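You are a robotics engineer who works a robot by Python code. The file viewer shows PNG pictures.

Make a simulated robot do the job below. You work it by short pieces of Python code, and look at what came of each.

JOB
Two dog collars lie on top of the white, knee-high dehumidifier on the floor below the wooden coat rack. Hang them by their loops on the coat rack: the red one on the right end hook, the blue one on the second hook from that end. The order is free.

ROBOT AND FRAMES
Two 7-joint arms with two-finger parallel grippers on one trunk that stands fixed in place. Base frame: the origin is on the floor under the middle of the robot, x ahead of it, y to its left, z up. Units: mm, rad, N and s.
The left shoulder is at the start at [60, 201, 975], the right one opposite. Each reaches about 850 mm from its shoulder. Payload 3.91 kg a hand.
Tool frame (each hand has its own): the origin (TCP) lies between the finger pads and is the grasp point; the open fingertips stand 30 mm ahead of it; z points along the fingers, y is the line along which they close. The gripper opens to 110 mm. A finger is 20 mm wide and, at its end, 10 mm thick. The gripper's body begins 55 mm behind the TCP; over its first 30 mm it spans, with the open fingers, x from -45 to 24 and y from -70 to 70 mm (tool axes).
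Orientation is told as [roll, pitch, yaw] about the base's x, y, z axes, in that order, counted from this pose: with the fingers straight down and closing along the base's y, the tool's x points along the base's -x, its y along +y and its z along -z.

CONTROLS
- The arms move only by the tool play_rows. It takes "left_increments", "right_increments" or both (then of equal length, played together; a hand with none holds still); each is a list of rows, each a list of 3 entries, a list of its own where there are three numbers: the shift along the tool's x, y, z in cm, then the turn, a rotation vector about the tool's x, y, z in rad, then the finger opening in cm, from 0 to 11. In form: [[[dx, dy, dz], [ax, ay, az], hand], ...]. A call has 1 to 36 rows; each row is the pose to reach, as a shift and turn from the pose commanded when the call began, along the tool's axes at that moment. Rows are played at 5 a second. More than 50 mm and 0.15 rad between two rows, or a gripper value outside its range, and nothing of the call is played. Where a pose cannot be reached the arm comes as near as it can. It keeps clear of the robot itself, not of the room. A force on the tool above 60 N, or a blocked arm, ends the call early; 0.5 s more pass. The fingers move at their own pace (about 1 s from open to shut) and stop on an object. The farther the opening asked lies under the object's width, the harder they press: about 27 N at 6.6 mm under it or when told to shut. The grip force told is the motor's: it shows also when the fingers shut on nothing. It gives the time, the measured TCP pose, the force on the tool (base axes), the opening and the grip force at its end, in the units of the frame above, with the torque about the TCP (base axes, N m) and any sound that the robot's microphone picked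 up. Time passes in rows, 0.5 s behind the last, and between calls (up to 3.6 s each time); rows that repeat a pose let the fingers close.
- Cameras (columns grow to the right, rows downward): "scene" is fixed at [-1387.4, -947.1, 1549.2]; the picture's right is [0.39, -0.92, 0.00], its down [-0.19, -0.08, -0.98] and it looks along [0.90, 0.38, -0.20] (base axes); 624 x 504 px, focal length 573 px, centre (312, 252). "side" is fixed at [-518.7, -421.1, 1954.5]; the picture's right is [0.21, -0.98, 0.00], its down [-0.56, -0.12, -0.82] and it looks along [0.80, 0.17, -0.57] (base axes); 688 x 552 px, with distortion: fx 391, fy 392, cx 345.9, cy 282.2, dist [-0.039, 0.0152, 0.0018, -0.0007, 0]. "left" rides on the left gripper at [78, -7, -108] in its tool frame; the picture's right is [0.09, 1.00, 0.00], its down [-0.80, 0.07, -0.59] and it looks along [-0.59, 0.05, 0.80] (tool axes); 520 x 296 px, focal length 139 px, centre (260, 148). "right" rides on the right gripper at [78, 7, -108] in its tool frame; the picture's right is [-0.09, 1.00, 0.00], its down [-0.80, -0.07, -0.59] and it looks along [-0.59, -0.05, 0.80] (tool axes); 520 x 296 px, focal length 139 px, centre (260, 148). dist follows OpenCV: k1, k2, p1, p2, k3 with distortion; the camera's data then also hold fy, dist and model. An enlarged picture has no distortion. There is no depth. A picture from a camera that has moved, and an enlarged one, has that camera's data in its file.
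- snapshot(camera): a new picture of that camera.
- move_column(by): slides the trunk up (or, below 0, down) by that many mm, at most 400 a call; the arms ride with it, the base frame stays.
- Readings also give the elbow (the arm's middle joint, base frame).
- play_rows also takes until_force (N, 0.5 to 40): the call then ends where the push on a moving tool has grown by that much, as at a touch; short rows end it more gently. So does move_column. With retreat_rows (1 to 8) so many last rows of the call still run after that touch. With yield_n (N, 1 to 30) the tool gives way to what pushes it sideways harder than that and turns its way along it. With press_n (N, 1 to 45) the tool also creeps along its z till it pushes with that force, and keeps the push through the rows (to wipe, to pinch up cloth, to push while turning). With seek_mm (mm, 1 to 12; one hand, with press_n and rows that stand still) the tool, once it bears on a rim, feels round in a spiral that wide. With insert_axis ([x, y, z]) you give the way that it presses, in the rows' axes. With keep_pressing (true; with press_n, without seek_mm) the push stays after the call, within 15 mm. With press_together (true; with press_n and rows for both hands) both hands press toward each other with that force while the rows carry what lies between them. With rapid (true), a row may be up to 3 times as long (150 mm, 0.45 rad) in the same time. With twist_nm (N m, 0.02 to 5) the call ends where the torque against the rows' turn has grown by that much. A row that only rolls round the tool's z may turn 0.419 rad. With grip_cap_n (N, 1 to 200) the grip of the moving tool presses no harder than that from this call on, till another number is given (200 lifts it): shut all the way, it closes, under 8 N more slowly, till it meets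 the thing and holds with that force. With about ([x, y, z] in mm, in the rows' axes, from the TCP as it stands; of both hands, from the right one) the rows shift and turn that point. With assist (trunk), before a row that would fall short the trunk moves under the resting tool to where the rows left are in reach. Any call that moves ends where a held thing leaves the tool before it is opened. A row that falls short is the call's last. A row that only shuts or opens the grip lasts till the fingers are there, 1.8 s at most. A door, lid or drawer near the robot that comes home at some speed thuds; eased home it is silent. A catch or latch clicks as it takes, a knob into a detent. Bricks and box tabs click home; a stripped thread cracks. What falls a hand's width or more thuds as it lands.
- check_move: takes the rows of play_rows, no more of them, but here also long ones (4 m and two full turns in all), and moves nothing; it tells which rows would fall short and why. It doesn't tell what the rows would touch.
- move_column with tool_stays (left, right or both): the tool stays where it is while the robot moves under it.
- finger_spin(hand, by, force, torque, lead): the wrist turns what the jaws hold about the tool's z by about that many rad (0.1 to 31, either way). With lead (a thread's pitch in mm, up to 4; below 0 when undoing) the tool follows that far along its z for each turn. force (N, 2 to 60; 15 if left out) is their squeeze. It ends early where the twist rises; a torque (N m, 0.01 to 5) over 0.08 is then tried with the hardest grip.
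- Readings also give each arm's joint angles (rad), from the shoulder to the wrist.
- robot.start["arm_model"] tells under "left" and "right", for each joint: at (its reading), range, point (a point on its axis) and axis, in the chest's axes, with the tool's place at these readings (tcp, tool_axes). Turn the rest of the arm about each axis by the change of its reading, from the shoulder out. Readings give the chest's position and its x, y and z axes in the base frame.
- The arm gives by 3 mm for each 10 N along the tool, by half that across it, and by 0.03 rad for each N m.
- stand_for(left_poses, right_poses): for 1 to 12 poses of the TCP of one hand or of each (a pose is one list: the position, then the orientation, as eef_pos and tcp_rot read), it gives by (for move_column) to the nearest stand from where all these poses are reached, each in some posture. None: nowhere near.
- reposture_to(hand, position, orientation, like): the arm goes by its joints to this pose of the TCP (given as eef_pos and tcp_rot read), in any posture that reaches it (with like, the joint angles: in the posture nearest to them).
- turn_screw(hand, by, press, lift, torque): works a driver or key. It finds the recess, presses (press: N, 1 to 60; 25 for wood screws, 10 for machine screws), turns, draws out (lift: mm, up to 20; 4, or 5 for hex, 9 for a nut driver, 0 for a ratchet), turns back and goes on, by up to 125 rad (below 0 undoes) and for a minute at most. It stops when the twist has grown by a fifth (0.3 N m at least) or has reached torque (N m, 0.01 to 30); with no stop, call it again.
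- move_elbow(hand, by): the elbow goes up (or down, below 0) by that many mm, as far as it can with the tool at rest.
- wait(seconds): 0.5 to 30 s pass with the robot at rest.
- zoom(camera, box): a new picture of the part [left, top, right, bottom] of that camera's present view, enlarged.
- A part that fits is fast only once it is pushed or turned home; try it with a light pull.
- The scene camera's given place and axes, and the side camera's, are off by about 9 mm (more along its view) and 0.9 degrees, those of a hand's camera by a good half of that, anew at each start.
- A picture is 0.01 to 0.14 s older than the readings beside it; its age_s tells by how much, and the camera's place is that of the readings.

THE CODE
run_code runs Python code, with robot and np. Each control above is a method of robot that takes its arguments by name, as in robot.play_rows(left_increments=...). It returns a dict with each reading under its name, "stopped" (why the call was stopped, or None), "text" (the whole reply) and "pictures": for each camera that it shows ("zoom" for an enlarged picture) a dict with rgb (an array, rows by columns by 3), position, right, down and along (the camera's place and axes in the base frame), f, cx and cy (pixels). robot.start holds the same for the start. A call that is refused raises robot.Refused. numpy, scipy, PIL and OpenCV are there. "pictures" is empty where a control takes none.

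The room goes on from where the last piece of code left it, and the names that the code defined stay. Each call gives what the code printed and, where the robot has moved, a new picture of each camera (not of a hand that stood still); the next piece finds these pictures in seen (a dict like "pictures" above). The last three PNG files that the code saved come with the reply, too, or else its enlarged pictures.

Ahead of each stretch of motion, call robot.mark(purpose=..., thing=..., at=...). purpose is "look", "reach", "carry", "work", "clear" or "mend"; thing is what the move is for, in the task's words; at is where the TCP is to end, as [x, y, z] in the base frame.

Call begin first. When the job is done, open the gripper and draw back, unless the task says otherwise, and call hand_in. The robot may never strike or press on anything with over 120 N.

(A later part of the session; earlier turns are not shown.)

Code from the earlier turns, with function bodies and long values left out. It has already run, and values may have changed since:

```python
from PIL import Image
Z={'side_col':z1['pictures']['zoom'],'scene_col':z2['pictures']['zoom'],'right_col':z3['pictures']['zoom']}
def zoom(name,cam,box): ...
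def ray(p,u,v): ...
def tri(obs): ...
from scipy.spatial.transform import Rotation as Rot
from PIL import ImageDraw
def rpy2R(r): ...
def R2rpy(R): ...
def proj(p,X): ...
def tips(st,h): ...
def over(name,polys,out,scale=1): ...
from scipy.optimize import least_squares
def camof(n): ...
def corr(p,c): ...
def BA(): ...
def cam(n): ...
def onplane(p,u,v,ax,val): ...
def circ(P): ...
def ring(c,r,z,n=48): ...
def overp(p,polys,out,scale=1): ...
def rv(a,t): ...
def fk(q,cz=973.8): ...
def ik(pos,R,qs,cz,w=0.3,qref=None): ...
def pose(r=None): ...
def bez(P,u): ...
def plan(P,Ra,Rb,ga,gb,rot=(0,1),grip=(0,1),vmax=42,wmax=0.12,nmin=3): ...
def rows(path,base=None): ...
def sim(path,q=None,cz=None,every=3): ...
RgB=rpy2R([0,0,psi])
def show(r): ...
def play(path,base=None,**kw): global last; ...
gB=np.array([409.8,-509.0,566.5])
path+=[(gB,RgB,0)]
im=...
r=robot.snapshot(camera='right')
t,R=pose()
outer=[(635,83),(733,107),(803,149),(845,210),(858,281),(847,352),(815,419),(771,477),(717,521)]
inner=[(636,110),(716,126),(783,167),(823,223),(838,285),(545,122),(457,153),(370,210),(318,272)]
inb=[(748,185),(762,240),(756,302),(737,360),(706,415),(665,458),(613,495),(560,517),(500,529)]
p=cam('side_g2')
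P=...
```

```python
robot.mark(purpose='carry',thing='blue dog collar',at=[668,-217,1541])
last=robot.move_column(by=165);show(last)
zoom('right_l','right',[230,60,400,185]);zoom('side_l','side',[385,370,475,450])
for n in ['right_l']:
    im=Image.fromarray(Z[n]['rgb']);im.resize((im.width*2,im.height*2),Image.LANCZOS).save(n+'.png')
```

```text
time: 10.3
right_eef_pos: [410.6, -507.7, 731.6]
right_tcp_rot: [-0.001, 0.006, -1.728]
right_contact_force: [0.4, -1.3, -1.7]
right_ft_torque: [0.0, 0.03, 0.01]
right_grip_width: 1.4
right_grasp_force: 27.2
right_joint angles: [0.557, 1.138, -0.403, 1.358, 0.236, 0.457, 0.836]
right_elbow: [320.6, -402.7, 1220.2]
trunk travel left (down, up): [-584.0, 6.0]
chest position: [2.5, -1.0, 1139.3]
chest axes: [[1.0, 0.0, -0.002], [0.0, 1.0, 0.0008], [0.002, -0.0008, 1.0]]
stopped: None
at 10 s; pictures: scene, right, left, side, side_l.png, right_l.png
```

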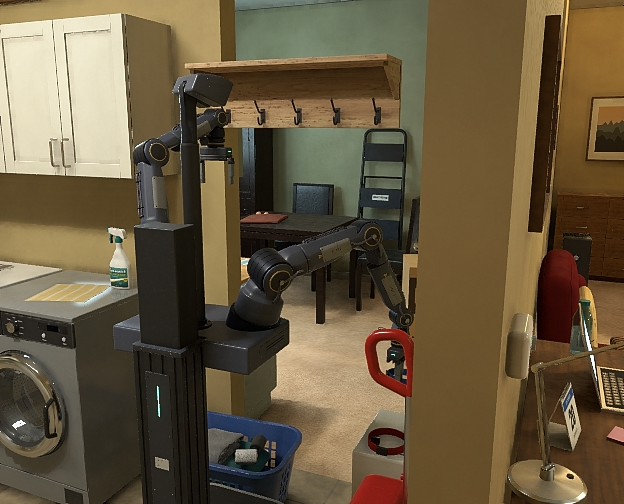

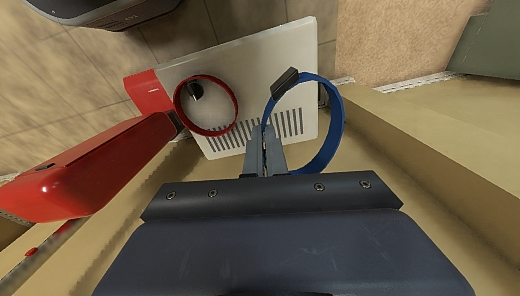

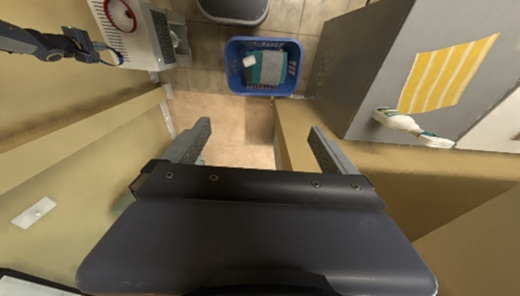

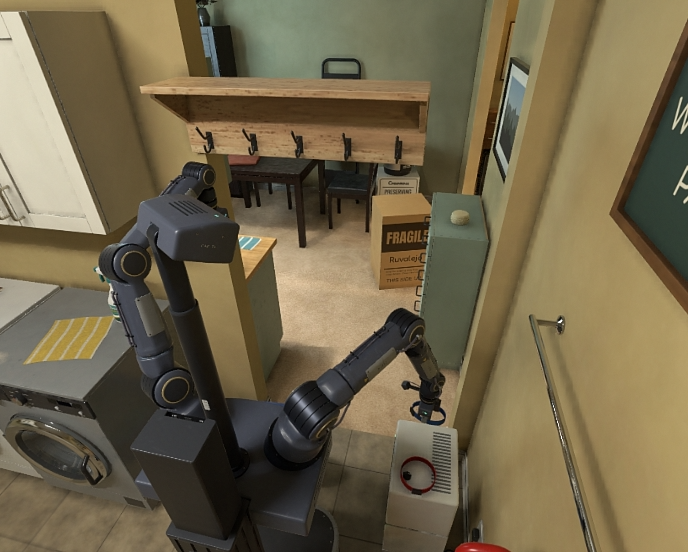

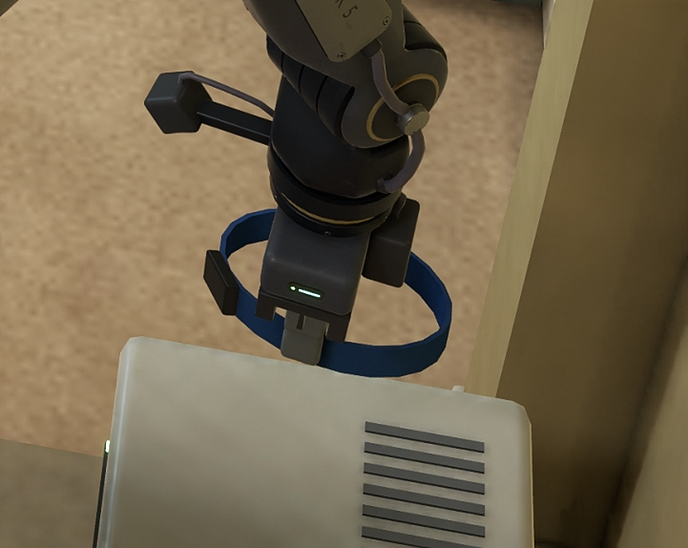

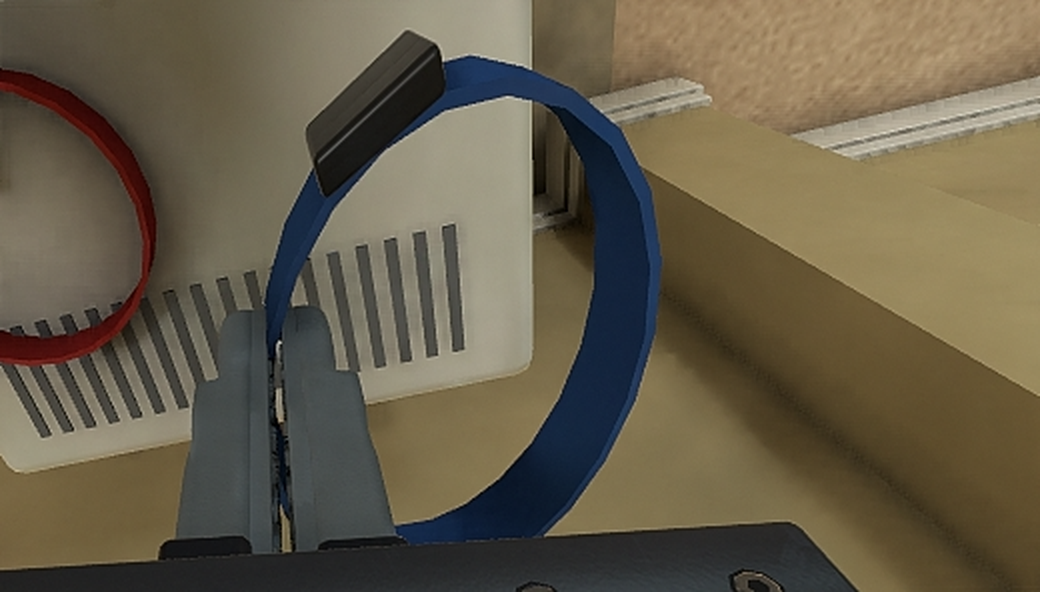

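```python
import cv2
from scipy.spatial import cKDTree
from scipy import ndimage as ndi
def cmask(rgb,col):
    a=ndi.gaussian_filter(rgb.astype(float),(0.8,0.8,0));r,g,b=a[...,0],a[...,1],a[...,2]
    m=((b>1.7*r+3)&(b>1.25*g)) if col=='blue' else ((r>2.4*g+4)&(r>2.2*b))
    return ndi.binary_opening(m,iterations=1)
def edges(p,col,roi=None):
    m=cmask(p['rgb'],col);sm=ndi.gaussian_filter(m.astype(float),1.5);gy,gx=np.gradient(sm)
    e=m&~ndi.binary_erosion(m,border_value=1);v,u=np.nonzero(e);n=-np.c_[gx[v,u],gy[v,u]];n/=np.linalg.norm(n,axis=1)[:,None]+1e-9
    pts_=np.c_[u+.5,v+.5]+.5*n;k=max(1,len(u)//500);return pts_[::k],n[::k]
def frame(n):
    n=n/np.linalg.norm(n);a=np.cross(n,[0,1,0.01]);a/=np.linalg.norm(a);return a,np.cross(n,a),n
RO,RI,HW=64.5,61.3,12.5
def circles(c,n,N=360):
    a,b,n=frame(n);th=np.linspace(0,2*np.pi,N,endpoint=False);d=np.outer(np.cos(th),a)+np.outer(np.sin(th),b)
    return [c+r*d+h*n for r in(RO,RI) for h in(-HW,HW)]
def silh(p,c,n):
    Q=np.array([proj(p,x) for x in circles(c,n)]);mid=Q.mean(0);tg=np.roll(mid,-1,0)-np.roll(mid,1,0);nn=np.c_[tg[:,1],-tg[:,0]];nn/=np.linalg.norm(nn,axis=1)[:,None]
    d=(Q*nn).sum(2);i=np.arange(len(mid));return np.r_[Q[d.argmax(0),i],Q[d.argmin(0),i]],np.r_[nn,-nn]
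def fitring(names,col,c0,n0,draw=True):
    V=[(cam(nm),*edges(Z[nm],col)) for nm in names];c=np.array(c0,float);n=np.array(n0,float)/np.linalg.norm(n0)
    for sc in (12,8,5,3,2,1.5,1,1,1):
        a,b,n=frame(n);ms=[]
        for p,E,N in V:
            S,SN=silh(p,c,n);k=((c-p['position'])@p['along'])/p['f']
            d,j=cKDTree(np.c_[S*k,SN*15]).query(np.c_[E*k,N*15]);ok=d<4*sc+5;ms.append((j[ok],ok,k))
        def res(x):
            nn=n+x[3]*a+x[4]*b;out=[]
            for (p,E,N),(j,ok,k) in zip(V,ms):
                S,SN=silh(p,c+x[:3],nn);out.append(((E[ok]-S[j])*SN[j]).sum(1)*k)
            return np.concatenate(out)
        o=least_squares(res,np.zeros(5),loss='cauchy',f_scale=sc,x_scale=[1,1,1,.02,.02],diff_step=None)
        c=c+o.x[:3];n=n+o.x[3]*a+o.x[4]*b;n/=np.linalg.norm(n)
    t,R=pose();print('c',c.round(1),'n',n,'tool c',(R.T@(c-t)).round(1),'tool n',R.T@n,'mad',np.median(np.abs(o.fun)).round(2),[m[1].sum() for m in ms])
    if draw:
        for nm in names: overp(cam(nm),circles(c,n,48),nm+'.png',2 if nm[0] in 'rl' else 1)
    return c,n
t,R=pose()
fitring(['right_l','side_l'],'blue',t+R@[-10,55,45],R@[0,-.3,.95],draw=False)
zoom('right_l2','right',[230,60,400,185]);zoom('side_l2','side',[385,370,475,450]);zoom('left_l2','left',[70,25,140,75])
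fitring(['right_l2','side_l2'],'blue',t+R@[-10,55,45],R@[0,-.3,.95],draw=False)
c,n=fitring(['right_l2','side_l2','left_l2'],'blue',t+R@[-10,55,45],R@[0,-.3,.95])
```

```text
c [ 459.2 -537.1  670.1] n [-0.418 -0.176 -0.891] tool c [-21.8  52.7  61.3] tool n [-0.245 -0.385  0.89 ] mad 1.95 [np.int64(781), np.int64(242)]
c [ 459.2 -537.1  670.1] n [-0.42  -0.176 -0.89 ] tool c [-21.8  52.6  61.3] tool n [-0.245 -0.386  0.889] mad 1.95 [np.int64(784), np.int64(242)]
c [ 447.2 -523.8  705. ] n [-0.42   0.052 -0.906] tool c [-10.3  38.7  26.5] tool n [-0.02  -0.422  0.906] mad 2.28 [np.int64(592), np.int64(436), np.int64(248)]
at 10 s; pictures: right_l2.png, side_l2.png, left_l2.png
```

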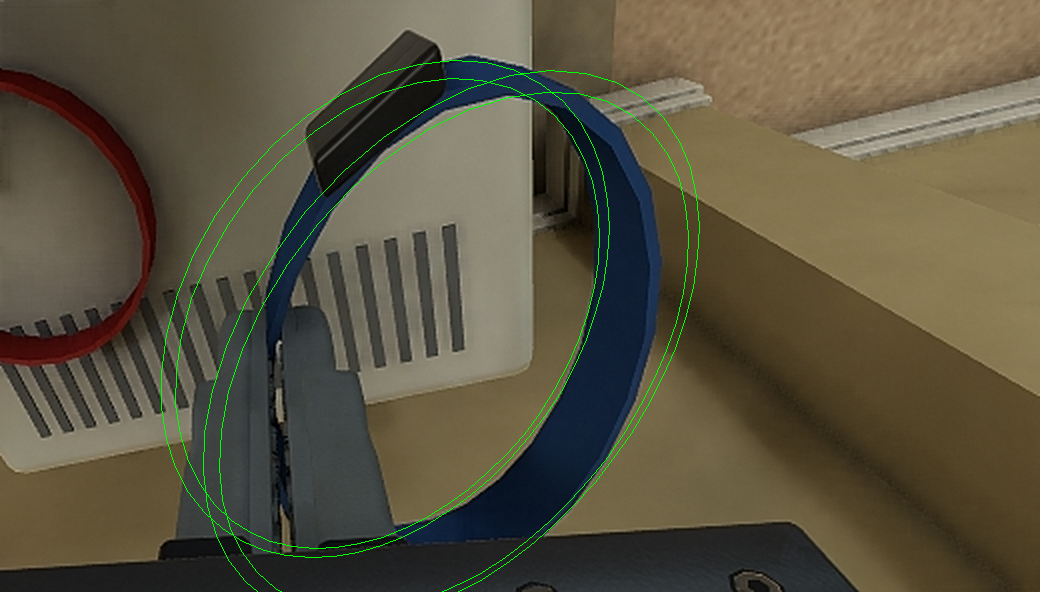

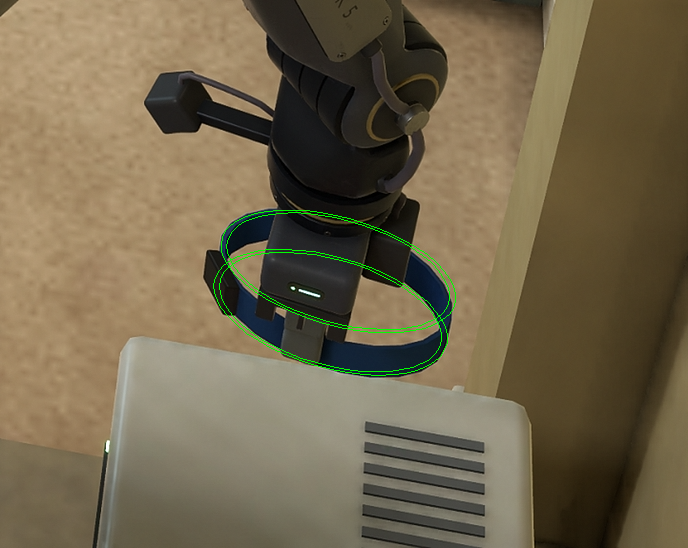

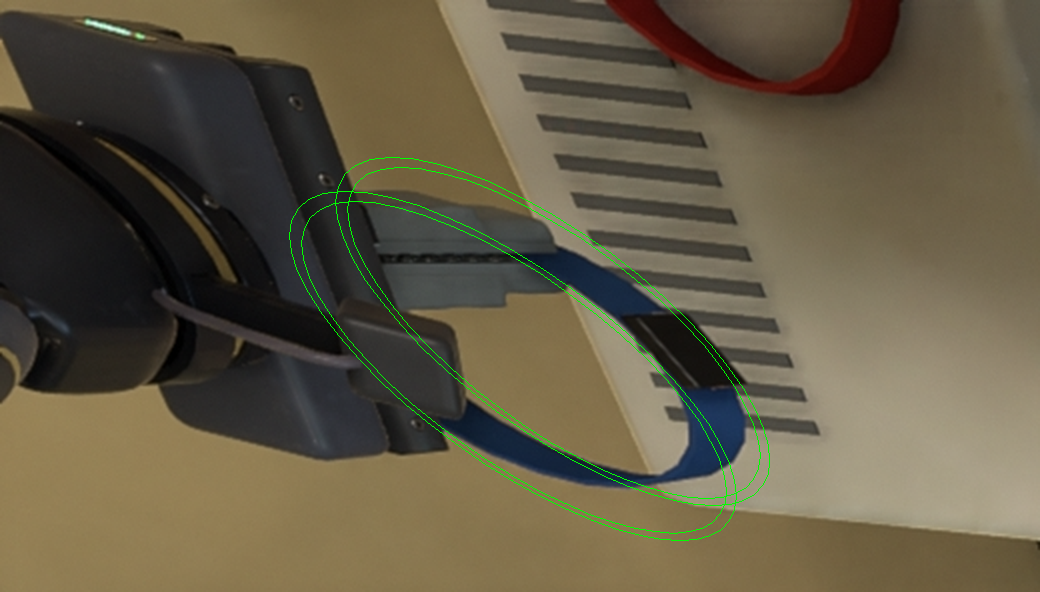

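```python
def circles2(c,B,m,N=360):
    # B: columns a,b,n ; m: oval(2), saddle(2), twist(2)
    th=np.linspace(0,2*np.pi,N,endpoint=False);a,b,n=B.T;d=np.outer(np.cos(th),a)+np.outer(np.sin(th),b)
    c2,s2=np.cos(2*th),np.sin(2*th)
    mid=c+d*((RO+RI)/2+m[0]*c2+m[1]*s2)[:,None]+np.outer(m[2]*c2+m[3]*s2,n)
    tg=np.roll(mid,-1,0)-np.roll(mid,1,0);tg/=np.linalg.norm(tg,axis=1)[:,None]
    w=n+d*((m[4]*c2+m[5]*s2)/60)[:,None];w-=tg*(w*tg).sum(1)[:,None];w/=np.linalg.norm(w,axis=1)[:,None];e=np.cross(tg,w)
    return [mid+r*e+h*w for r in(1.6,-1.6) for h in(-HW,HW)]
def silh2(p,cs):
    Q=np.array([proj(p,x) for x in cs]);mid=Q.mean(0);tg=np.roll(mid,-1,0)-np.roll(mid,1,0);nn=np.c_[tg[:,1],-tg[:,0]];nn/=np.linalg.norm(nn,axis=1)[:,None]
    d=(Q*nn).sum(2);i=np.arange(len(mid));return np.r_[Q[d.argmax(0),i],Q[d.argmin(0),i]],np.r_[nn,-nn]
def fitflex(names,col,c0,n0,draw=True,stiff=0.3):
    V=[(cam(nm),*edges(Z[nm],col)) for nm in names];B0=np.array(frame(np.array(n0,float))).T
    x=np.r_[np.zeros(11)]
    def model(x,N=360): return circles2(c0+x[:3],B0@Rot.from_rotvec([x[3]/60,x[4]/60,0]).as_matrix(),x[5:],N)
    for sc in (12,12,8,8,5,5,3,3,2,2,1.5,1,1,1):
        ms=[];cs=model(x)
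        for p,E,N in V:
            S,SN=silh2(p,cs);k=((c0-p['position'])@p['along'])/p['f']
            d,j=cKDTree(np.c_[S*k,SN*15]).query(np.c_[E*k,N*15]);ok=d<3*sc+4;ms.append((j[ok],ok,k,SN[j[ok]]))
        def res(x):
            cs=model(x);out=[stiff*x[5:]]
            for (p,E,N),(j,ok,k,sn) in zip(V,ms):
                S,_=silh2(p,cs);out.append(((E[ok]-S[j])*sn).sum(1)*k)
            return np.concatenate(out)
        o=least_squares(res,x,loss='soft_l1',f_scale=sc/2,max_nfev=10);x=o.x
    c=c0+x[:3];n=(B0@Rot.from_rotvec([x[3]/60,x[4]/60,0]).as_matrix())[:,2]
    t,R=pose();print('c',c.round(1),'n',n,'tool c',(R.T@(c-t)).round(1),'tool n',R.T@n,'modes',x[5:].round(1),'mad',np.median(np.abs(o.fun)).round(2),[int(m[1].sum()) for m in ms])
    if draw:
        for nm in names: overp(cam(nm),model(x,48),nm+'.png',2 if nm[0] in 'rl' else 1)
    return c,n,model(x,72)
c,n,cs=fitflex(['right_l2','side_l2','left_l2'],'blue',t+R@[-14,52,50],R@[-.1,-.4,.9],stiff=100,draw=False)
c,n,cs=fitflex(['right_l2','side_l2','left_l2'],'blue',t+R@[-14,52,50],R@[-.1,-.4,.9])
print(((np.mean(cs,0)-t)@R)[::4].round())
```

```text
c [ 458.8 -536.2  671.1] n [-0.426 -0.148 -0.892] tool c [-21.   52.1  60.4] tool n [-0.218 -0.397  0.892] modes [-0. -0.  0. -0.  0.  0.] mad 1.77 [709, 184, 146]
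c [ 464.6 -539.6  680.1] n [-0.382  0.186 -0.905] tool c [-23.3  58.4  51.3] tool n [ 0.119 -0.405  0.906] modes [-13.1   9.9   5.8   5.2   6.1 -50.8] mad 1.08 [651, 310, 217]
[[-16. 101.  76.]
 [-34. 108.  83.]
 [-59. 109.  85.]
 [-84.  99.  79.]
 [-98.  79.  66.]
 [-96.  56.  52.]
 [-80.  38.  42.]
 [-62.  27.  38.]
 [-45.  19.  38.]
 [-30.  11.  37.]
 [-11.   3.  33.]
 [ 14.   3.  28.]
 [ 38.  17.  26.]
 [ 50.  41.  30.]
 [ 47.  67.  38.]
 [ 32.  85.  48.]
 [ 14.  93.  57.]
 [ -1.  96.  67.]]
at 10 s; pictures: right_l2.png, side_l2.png, left_l2.png
```

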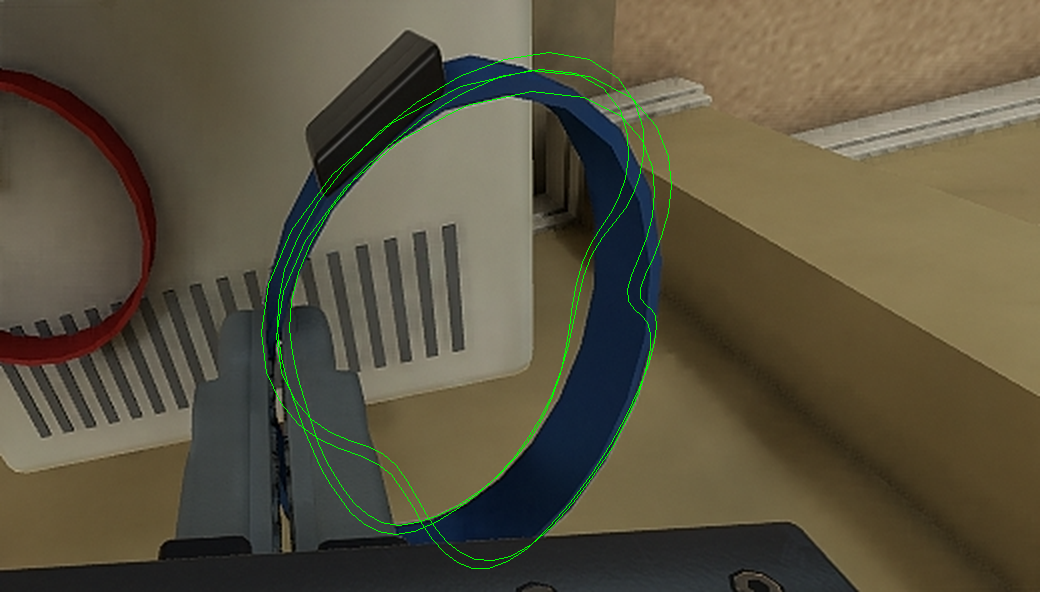

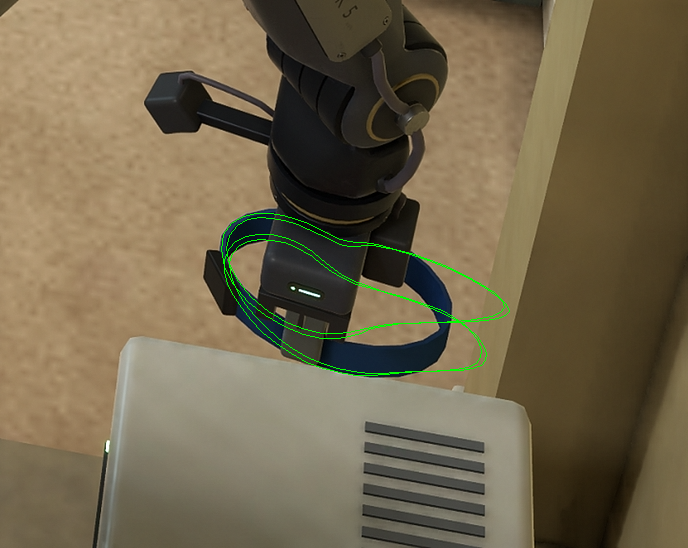

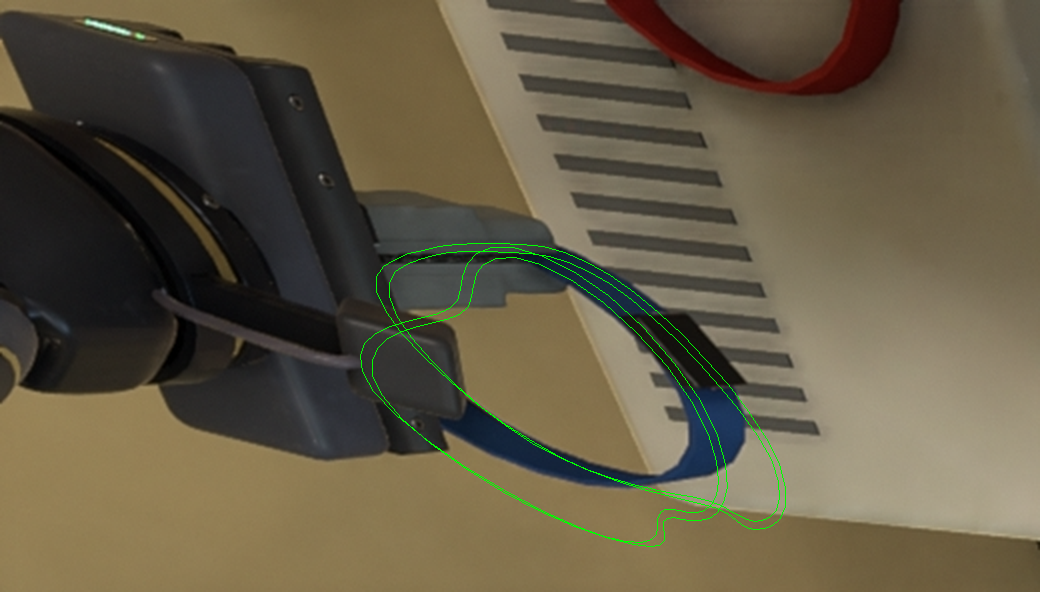

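```python
ims=[]
for nm in ['right_l2','side_l2','left_l2']:
    E,N=edges(Z[nm],'blue');im=Image.fromarray(Z[nm]['rgb']).resize((Z[nm]['rgb'].shape[1]*2,Z[nm]['rgb'].shape[0]*2));d=ImageDraw.Draw(im)
    for e,n_ in zip(E[::3],N[::3]): d.line([tuple(2*e),tuple(2*e+5*n_)],fill=(255,255,0))
    for P in circles(np.array([458.8,-536.2,671.1]),np.array([-0.426,-0.148,-0.892]),48):
        q=proj(cam(nm),P)*2;d.line([tuple(a) for a in q]+[tuple(q[0])],fill=(0,255,0))
    im.save(nm+'.png')
for nm,o in {'top_near':[(cam('right_l2'),313/2,160/2),(cam('side_l2'),225,288),(cam('left_l2'),640/2,315/2)],
 'top_far':[(cam('right_l2'),434/2,40/2),(cam('side_l2'),207,251),(cam('left_l2'),708/2,388/2)],
 'bot_near':[(cam('right_l2'),305/2,132/2),(cam('side_l2'),223,314),(cam('left_l2'),688/2,313/2)],
 'bot_far':[(cam('right_l2'),408/2,29/2),(cam('side_l2'),204,279),(cam('left_l2'),747/2,384/2)]}.items():
    x,e=tri(o);print(nm,x,e,(R.T@(x-t)).round(1))
```

```text
top_near [ 426.  -464.8  719.3] [1.0, 1.1, 0.9] [44.7  8.5 12.6]
top_far [ 448.6 -452.4  718.2] [0.6, 0.3, 0.3] [60.5 28.9 13.7]
bot_near [ 426.1 -465.5  696.1] [0.8, 0.8, 0.7] [43.9  8.7 35.8]
bot_far [ 448.2 -453.2  695.9] [1.1, 1.4, 1.2] [59.5 28.6 36. ]
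at 10 s; pictures: right_l2.png, side_l2.png, left_l2.png
```

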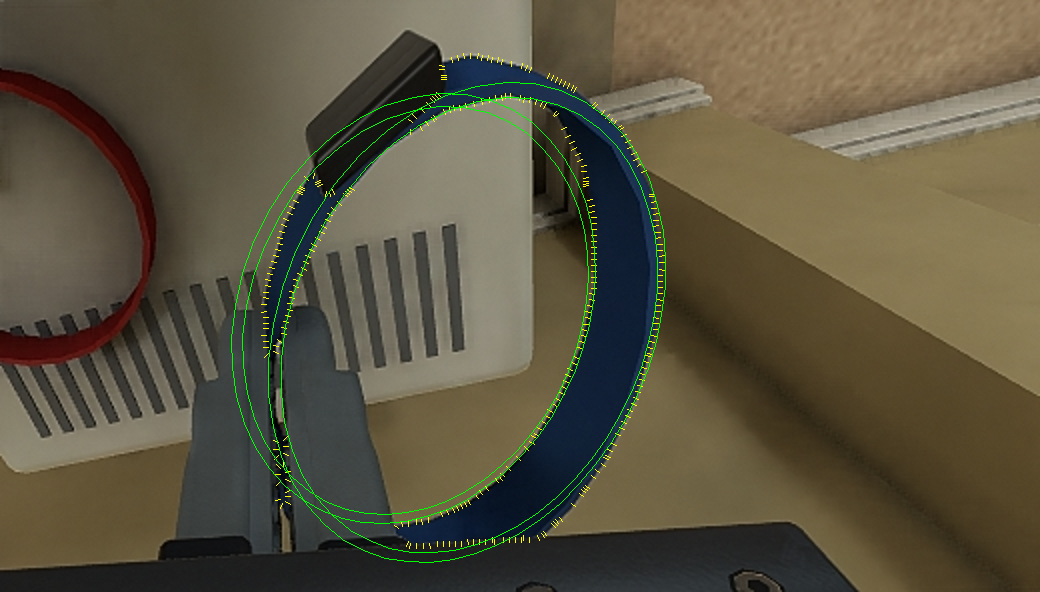

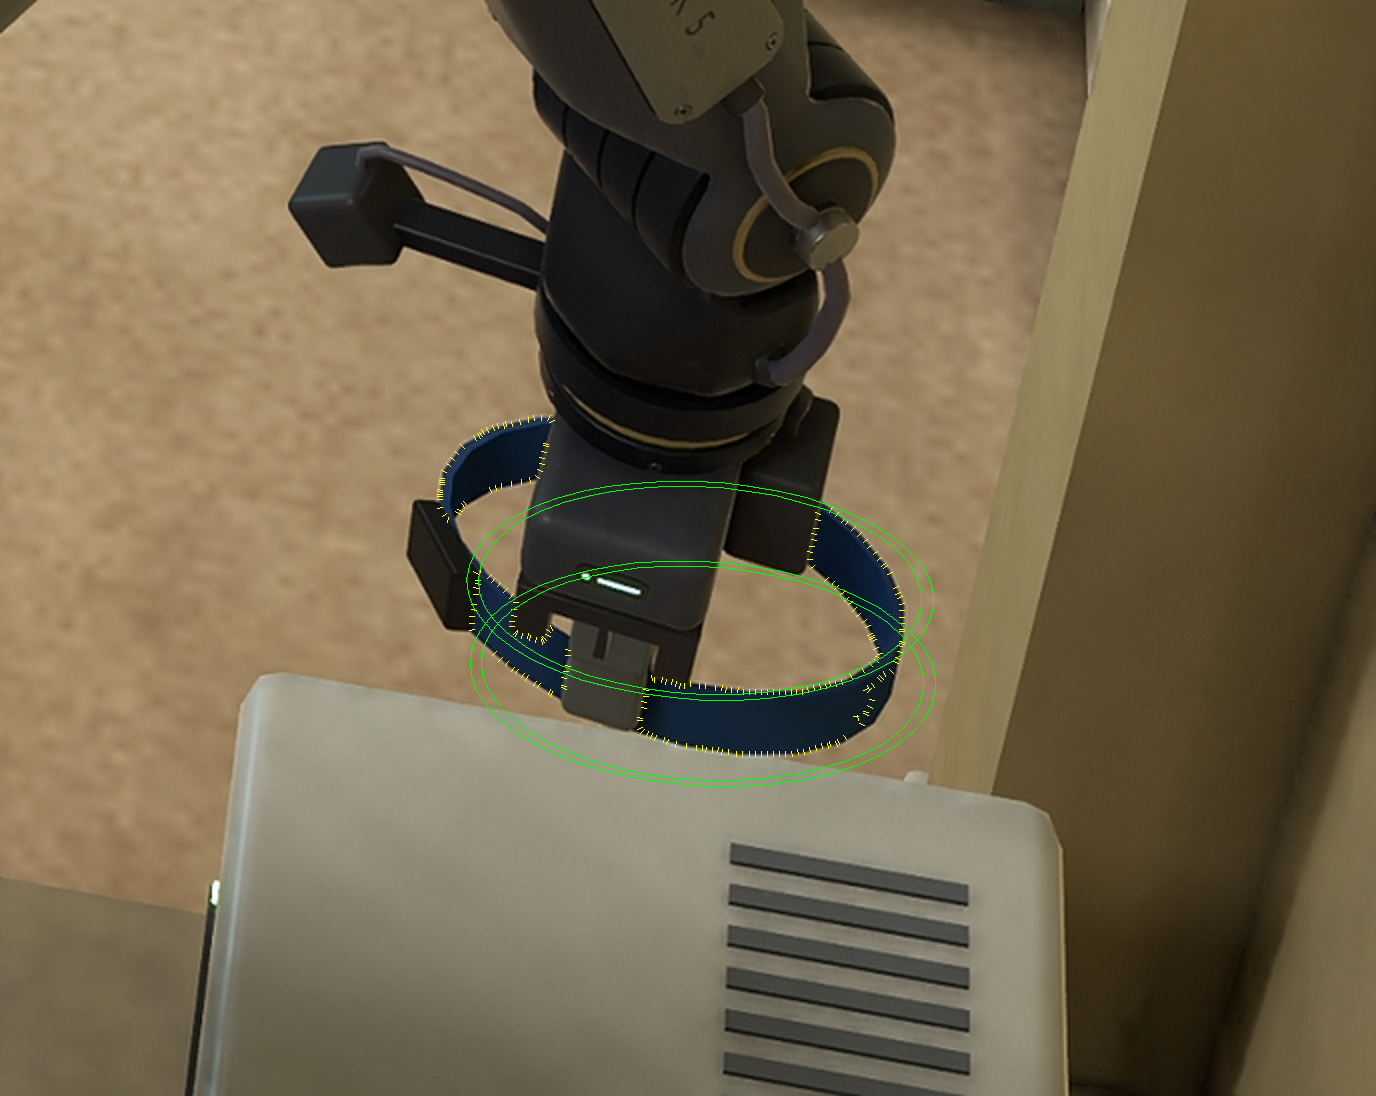

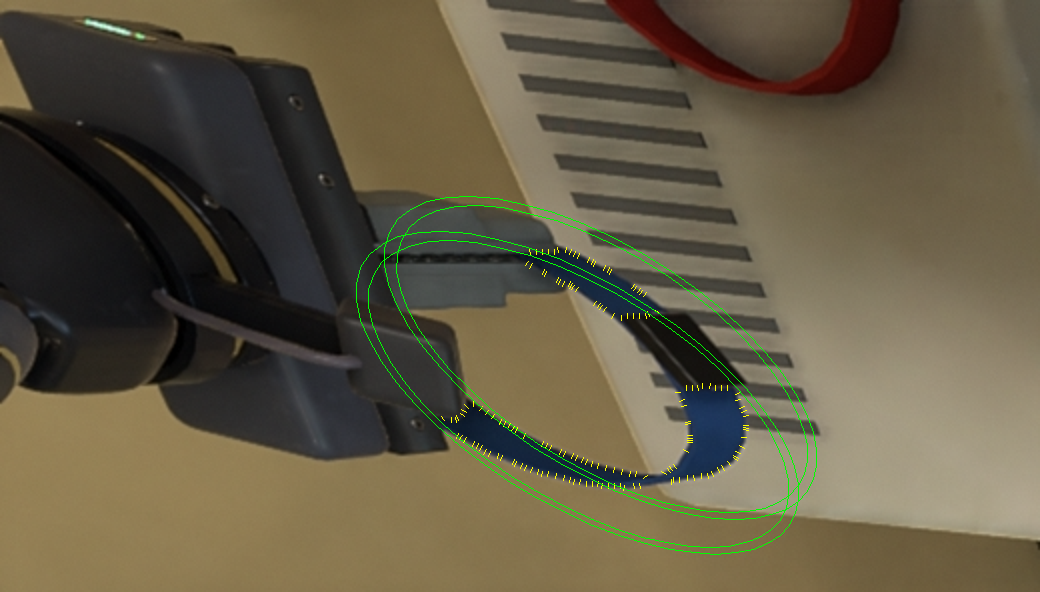

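```python
def outline(nm,L,zt,sc=2):
    t,R=pose();p=cam(nm);out=[]
    for u,v in L:
        o,d=ray(p,u/sc,v/sc);o=R.T@(o-t);d=R.T@d;out.append((o+d*(zt-o[2])/d[2])[:2])
    return np.array(out).round(1)
print(outline('right_l2',[(460,86),(520,67),(572,88),(617,124),(645,181),(662,262),(657,322),(637,396),(603,466),(557,522)],12.8).tolist())
print(outline('right_l2',[(283,320),(296,270),(325,215),(385,148),(445,108),(512,96)],12.8).tolist())
print(outline('right_l2',[(470,56),(590,185),(594,260),(582,340),(555,405),(515,465),(465,505),(400,525)],37.8).tolist())
print(outline('side_l2',[(440,490),(450,455),(490,425),(548,417),(825,508),(870,550),(895,590),(903,630),(870,670),(820,688),(760,693),(700,688),(655,678)],12.8).tolist())
c,n,cs=fitflex(['right_l2','side_l2','left_l2'],'blue',t+R@[-10,45,25],R@[0,0,1.],stiff=0.3)
print(((np.mean(cs,0)-t)@R)[::4].round().tolist())
```

```text
[[54.2, 33.6], [56.2, 42.9], [52.4, 51.7], [46.2, 60.3], [36.2, 67.3], [20.6, 74.4], [7.7, 76.9], [-10.3, 77.4], [-29.8, 74.4], [-47.5, 67.0]]
[[14.6, 2.5], [24.9, 5.6], [35.0, 11.4], [45.7, 21.8], [51.1, 31.5], [52.0, 42.2]]
[[54.6, 41.7], [27.8, 69.7], [10.6, 74.1], [-10.4, 75.6], [-29.8, 72.4], [-49.9, 64.9], [-64.3, 52.3], [-70.9, 33.4]]
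[[54.3, 34.5], [54.4, 47.1], [46.1, 61.2], [31.4, 69.8], [-47.3, 66.9], [-61.3, 57.4], [-69.9, 46.7], [-74.0, 34.6], [-67.7, 18.6], [-56.0, 8.1], [-41.2, 0.8], [-25.8, -3.5], [-13.9, -4.7]]
c [ 467.  -525.6  681.6] n [-0.502  0.027 -0.864] tool c [-9.1 58.5 49.9] tool n [-0.058 -0.499  0.864] modes [  0.5   1.6  10.6   2.3  -1.3 -42.7] mad 1.27 [713, 297, 190]
[[-1.0, 107.0, 91.0], [-23.0, 109.0, 89.0], [-43.0, 105.0, 79.0], [-59.0, 96.0, 64.0], [-68.0, 82.0, 49.0], [-70.0, 64.0, 37.0], [-65.0, 44.0, 29.0], [-55.0, 25.0, 27.0], [-39.0, 9.0, 27.0], [-19.0, -1.0, 27.0], [4.0, -1.0, 27.0], [25.0, 8.0, 28.0], [41.0, 24.0, 30.0], [51.0, 44.0, 35.0], [53.0, 64.0, 45.0], [48.0, 80.0, 58.0], [37.0, 93.0, 72.0], [20.0, 102.0, 85.0]]
at 10 s; pictures: right_l2.png, side_l2.png, left_l2.png
```

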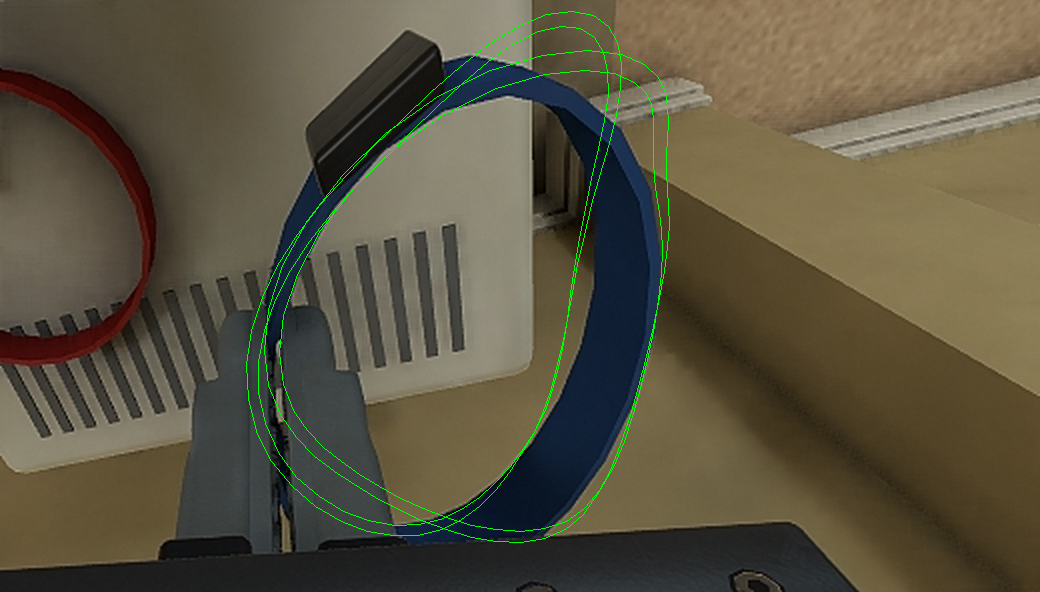

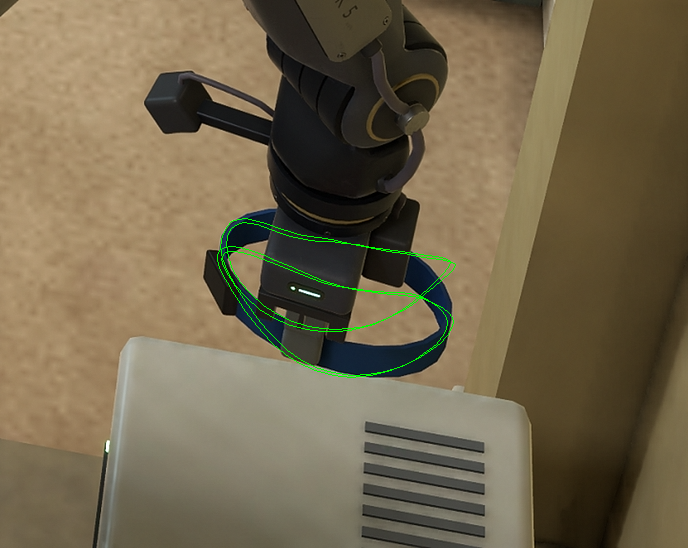

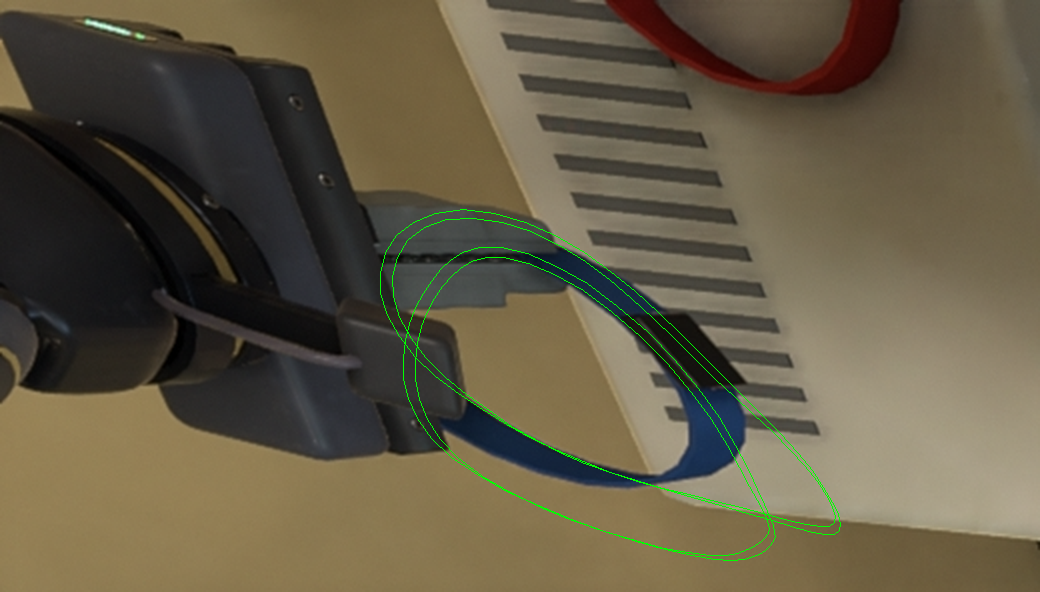

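```python
Rh=rpy2R([0,-np.pi/2,0]);print(Rh)
t,R=pose();preH=np.array([565,-196.5,1603.])
path=plan([t,[560,-500,1000],[520,-260,1400],preH+[-60,0,0],preH],R,Rh,0,0,rot=(0.0,0.92))
print(len(path));sim(path,every=2)
print(robot.check_move(right_increments=rows(path))['text'])
```

```text
[[-0.  0.  1.]
 [ 0.  1.  0.]
 [-1.  0. -0.]]
28
0 [ 415. -507.  739.] [ 0.54  1.13 -0.41  1.35  0.23  0.48  0.85] 0.0 elb [ 322. -399. 1221.] d 508.0
2 [ 437. -503.  786.] [ 0.46  1.04 -0.45  1.38  0.22  0.53  0.89] 0.0 elb [ 322. -380. 1257.] d 501.0
4 [ 466. -488.  864.] [ 0.29  0.88 -0.52  1.49  0.16  0.52  0.91] 0.0 elb [ 309. -346. 1317.] d 477.0
6 [ 486. -466.  942.] [ 0.08  0.71 -0.62  1.64  0.06  0.43  0.93] 0.0 elb [ 279. -306. 1375.] d 445.0
8 [ 499. -442. 1014.] [-0.18  0.57 -0.78  1.77 -0.06  0.31  0.95] 0.0 elb [ 240. -269. 1418.] d 412.0
10 [ 508. -419. 1077.] [-0.48  0.48 -1.    1.87 -0.19  0.19  0.97] 0.0 elb [ 199. -236. 1446.] d 386.0
12 [ 514. -395. 1137.] [-0.81  0.44 -1.27  1.95 -0.28  0.08  0.94] 0.0 elb [ 159. -208. 1463.] d 366.0
14 [ 518. -370. 1197.] [-1.13  0.43 -1.53  1.99 -0.34 -0.02  0.88] 0.0 elb [ 120. -188. 1472.] d 354.0
16 [ 521. -343. 1259.] [-1.41  0.41 -1.76  2.   -0.42 -0.1   0.81] 0.0 elb [  81. -181. 1476.] d 351.0
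18 [ 522. -313. 1328.] [-1.69  0.39 -1.96  1.96 -0.53 -0.13  0.74] 0.0 elb [  44. -189. 1477.] d 362.0
20 [ 524. -279. 1405.] [-1.97  0.34 -2.11  1.86 -0.65 -0.08  0.69] 0.0 elb [  16. -214. 1474.] d 390.0
22 [ 526. -245. 1482.] [-2.19  0.26 -2.15  1.68 -0.72  0.08  0.6 ] 0.0 elb [  10. -248. 1471.] d 435.0
24 [ 534. -213. 1559.] [-2.02  0.17 -1.79  1.4  -0.76  0.34  0.55] 0.0 elb [  35. -268. 1470.] d 498.0
26 [ 557. -197. 1601.] [-1.46  0.25 -1.27  1.15 -0.46  0.44  0.31] 0.0 elb [  69. -237. 1476.] d 546.0
27 [ 565. -196. 1603.] [-1.37  0.26 -1.21  1.11 -0.4   0.44  0.27] 0.0 elb [  77. -232. 1476.] d 552.0
every row is in reach
at 10 s; pictures: scene, side
```

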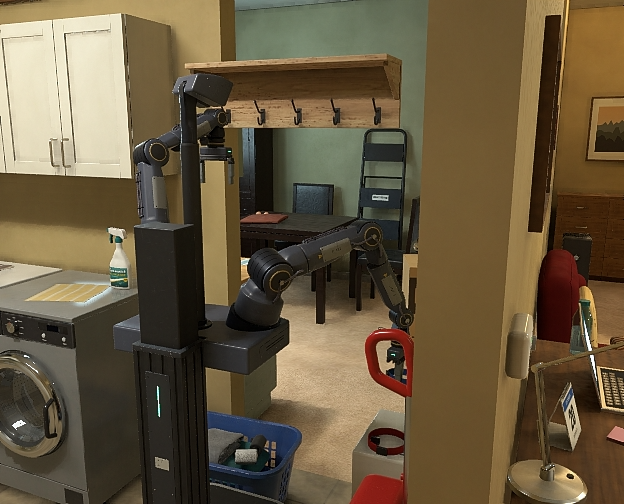

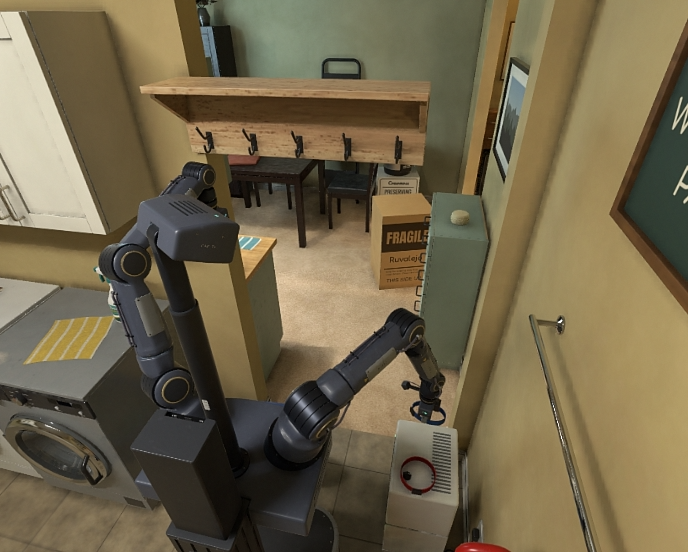

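```python
path=plan([t,[590,-500,900],[670,-330,1250],[560,-225,1480],preH],R,Rh,0,0,rot=(0.08,1.0))
print(len(path));sim(path,every=2)
print(robot.check_move(right_increments=rows(path))['text'])
```

```text
29
0 [ 416. -507.  737.] [ 0.54  1.14 -0.41  1.34  0.23  0.49  0.85] 0.0 elb [ 323. -398. 1219.] d 510.0
2 [ 451. -503.  775.] [ 0.46  1.1  -0.45  1.29  0.22  0.59  0.92] 0.0 elb [ 330. -379. 1239.] d 519.0
4 [ 496. -488.  841.] [ 0.33  1.02 -0.51  1.26  0.19  0.72  1.01] 0.0 elb [ 332. -349. 1276.] d 526.0
6 [ 532. -466.  910.] [ 0.18  0.91 -0.56  1.29  0.14  0.74  1.05] 0.0 elb [ 322. -316. 1320.] d 519.0
8 [ 560. -441.  983.] [-0.01  0.79 -0.63  1.37  0.04  0.68  1.08] 0.0 elb [ 300. -281. 1364.] d 504.0
10 [ 579. -414. 1052.] [-0.21  0.68 -0.72  1.46 -0.08  0.58  1.1 ] 0.0 elb [ 268. -250. 1402.] d 485.0
12 [ 590. -389. 1114.] [-0.42  0.6  -0.84  1.54 -0.22  0.48  1.12] 0.0 elb [ 234. -225. 1429.] d 468.0
14 [ 597. -364. 1173.] [-0.63  0.54 -0.98  1.6  -0.36  0.37  1.13] 0.0 elb [ 199. -206. 1448.] d 453.0
16 [ 601. -340. 1232.] [-0.85  0.5  -1.14  1.65 -0.48  0.26  1.12] 0.0 elb [ 166. -190. 1460.] d 442.0
18 [ 600. -314. 1293.] [-1.06  0.46 -1.31  1.67 -0.59  0.16  1.09] 0.0 elb [ 134. -181. 1469.] d 437.0
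20 [ 596. -286. 1359.] [-1.25  0.42 -1.44  1.65 -0.68  0.09  1.01] 0.0 elb [ 103. -184. 1475.] d 440.0
22 [ 587. -255. 1433.] [-1.44  0.33 -1.51  1.59 -0.79  0.1   0.9 ] 0.0 elb [  74. -209. 1477.] d 457.0
24 [ 575. -226. 1508.] [-1.53  0.21 -1.41  1.44 -0.84  0.23  0.74] 0.0 elb [  63. -248. 1474.] d 488.0
26 [ 566. -204. 1576.] [-1.39  0.19 -1.16  1.23 -0.68  0.39  0.48] 0.0 elb [  71. -255. 1473.] d 530.0
28 [ 565. -196. 1603.] [-1.29  0.22 -1.06  1.11 -0.57  0.46  0.37] 0.0 elb [  80. -246. 1474.] d 552.0
every row is in reach
at 10 s; pictures: scene, side
```

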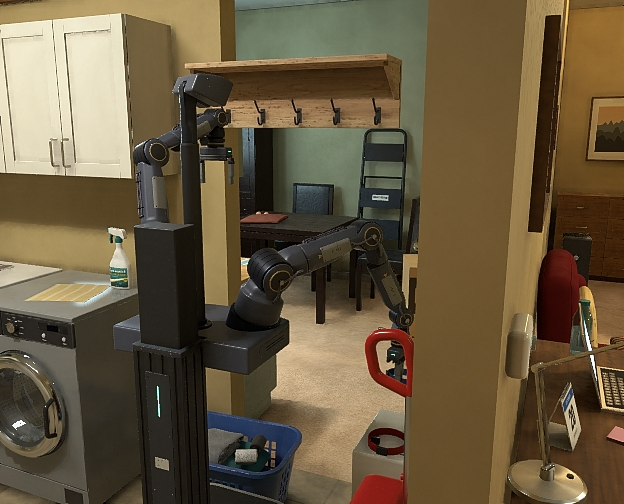

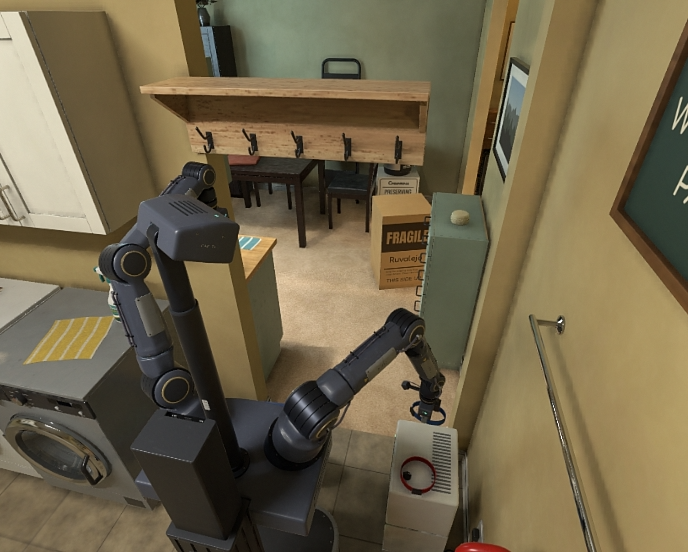

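```python
robot.mark(purpose='carry',thing='blue dog collar',at=[667,-196,1545])
play(path)
def big(n,k=2):
    im=Image.fromarray(Z[n]['rgb']);im.resize((im.width*k,im.height*k),Image.LANCZOS).save(n+'.png')
zoom('right_h','right',[210,55,430,190]);zoom('side_h','side',[305,110,405,200]);zoom('scene_h','scene',[290,75,390,155]);big('right_h')
```

```text
time: 17.1
right_eef_pos: [562.5, -194.7, 1602.0]
right_tcp_rot: [-2.387, -1.569, 2.381]
right_contact_force: [0.8, 1.1, -0.9]
right_ft_torque: [-0.04, 0.03, 0.03]
right_grip_width: 1.4
right_grasp_force: 26.7
right_joint angles: [-1.34, 0.209, -1.075, 1.133, -0.639, 0.468, 0.424]
right_elbow: [74.4, -253.3, 1474.7]
right joints allow a turn about the tool's z of: [3.491, -3.491]
trunk travel left (down, up): [-584.0, 6.0]
chest position: [1.3, -0.7, 1140.0]
chest axes: [[1.0, 0.0, -0.0014], [0.0, 1.0, 0.0001], [0.0014, -0.0001, 1.0]]
stopped: None
at 17 s; pictures: scene, right, side, side_h.png, scene_h.png, right_h.png
```

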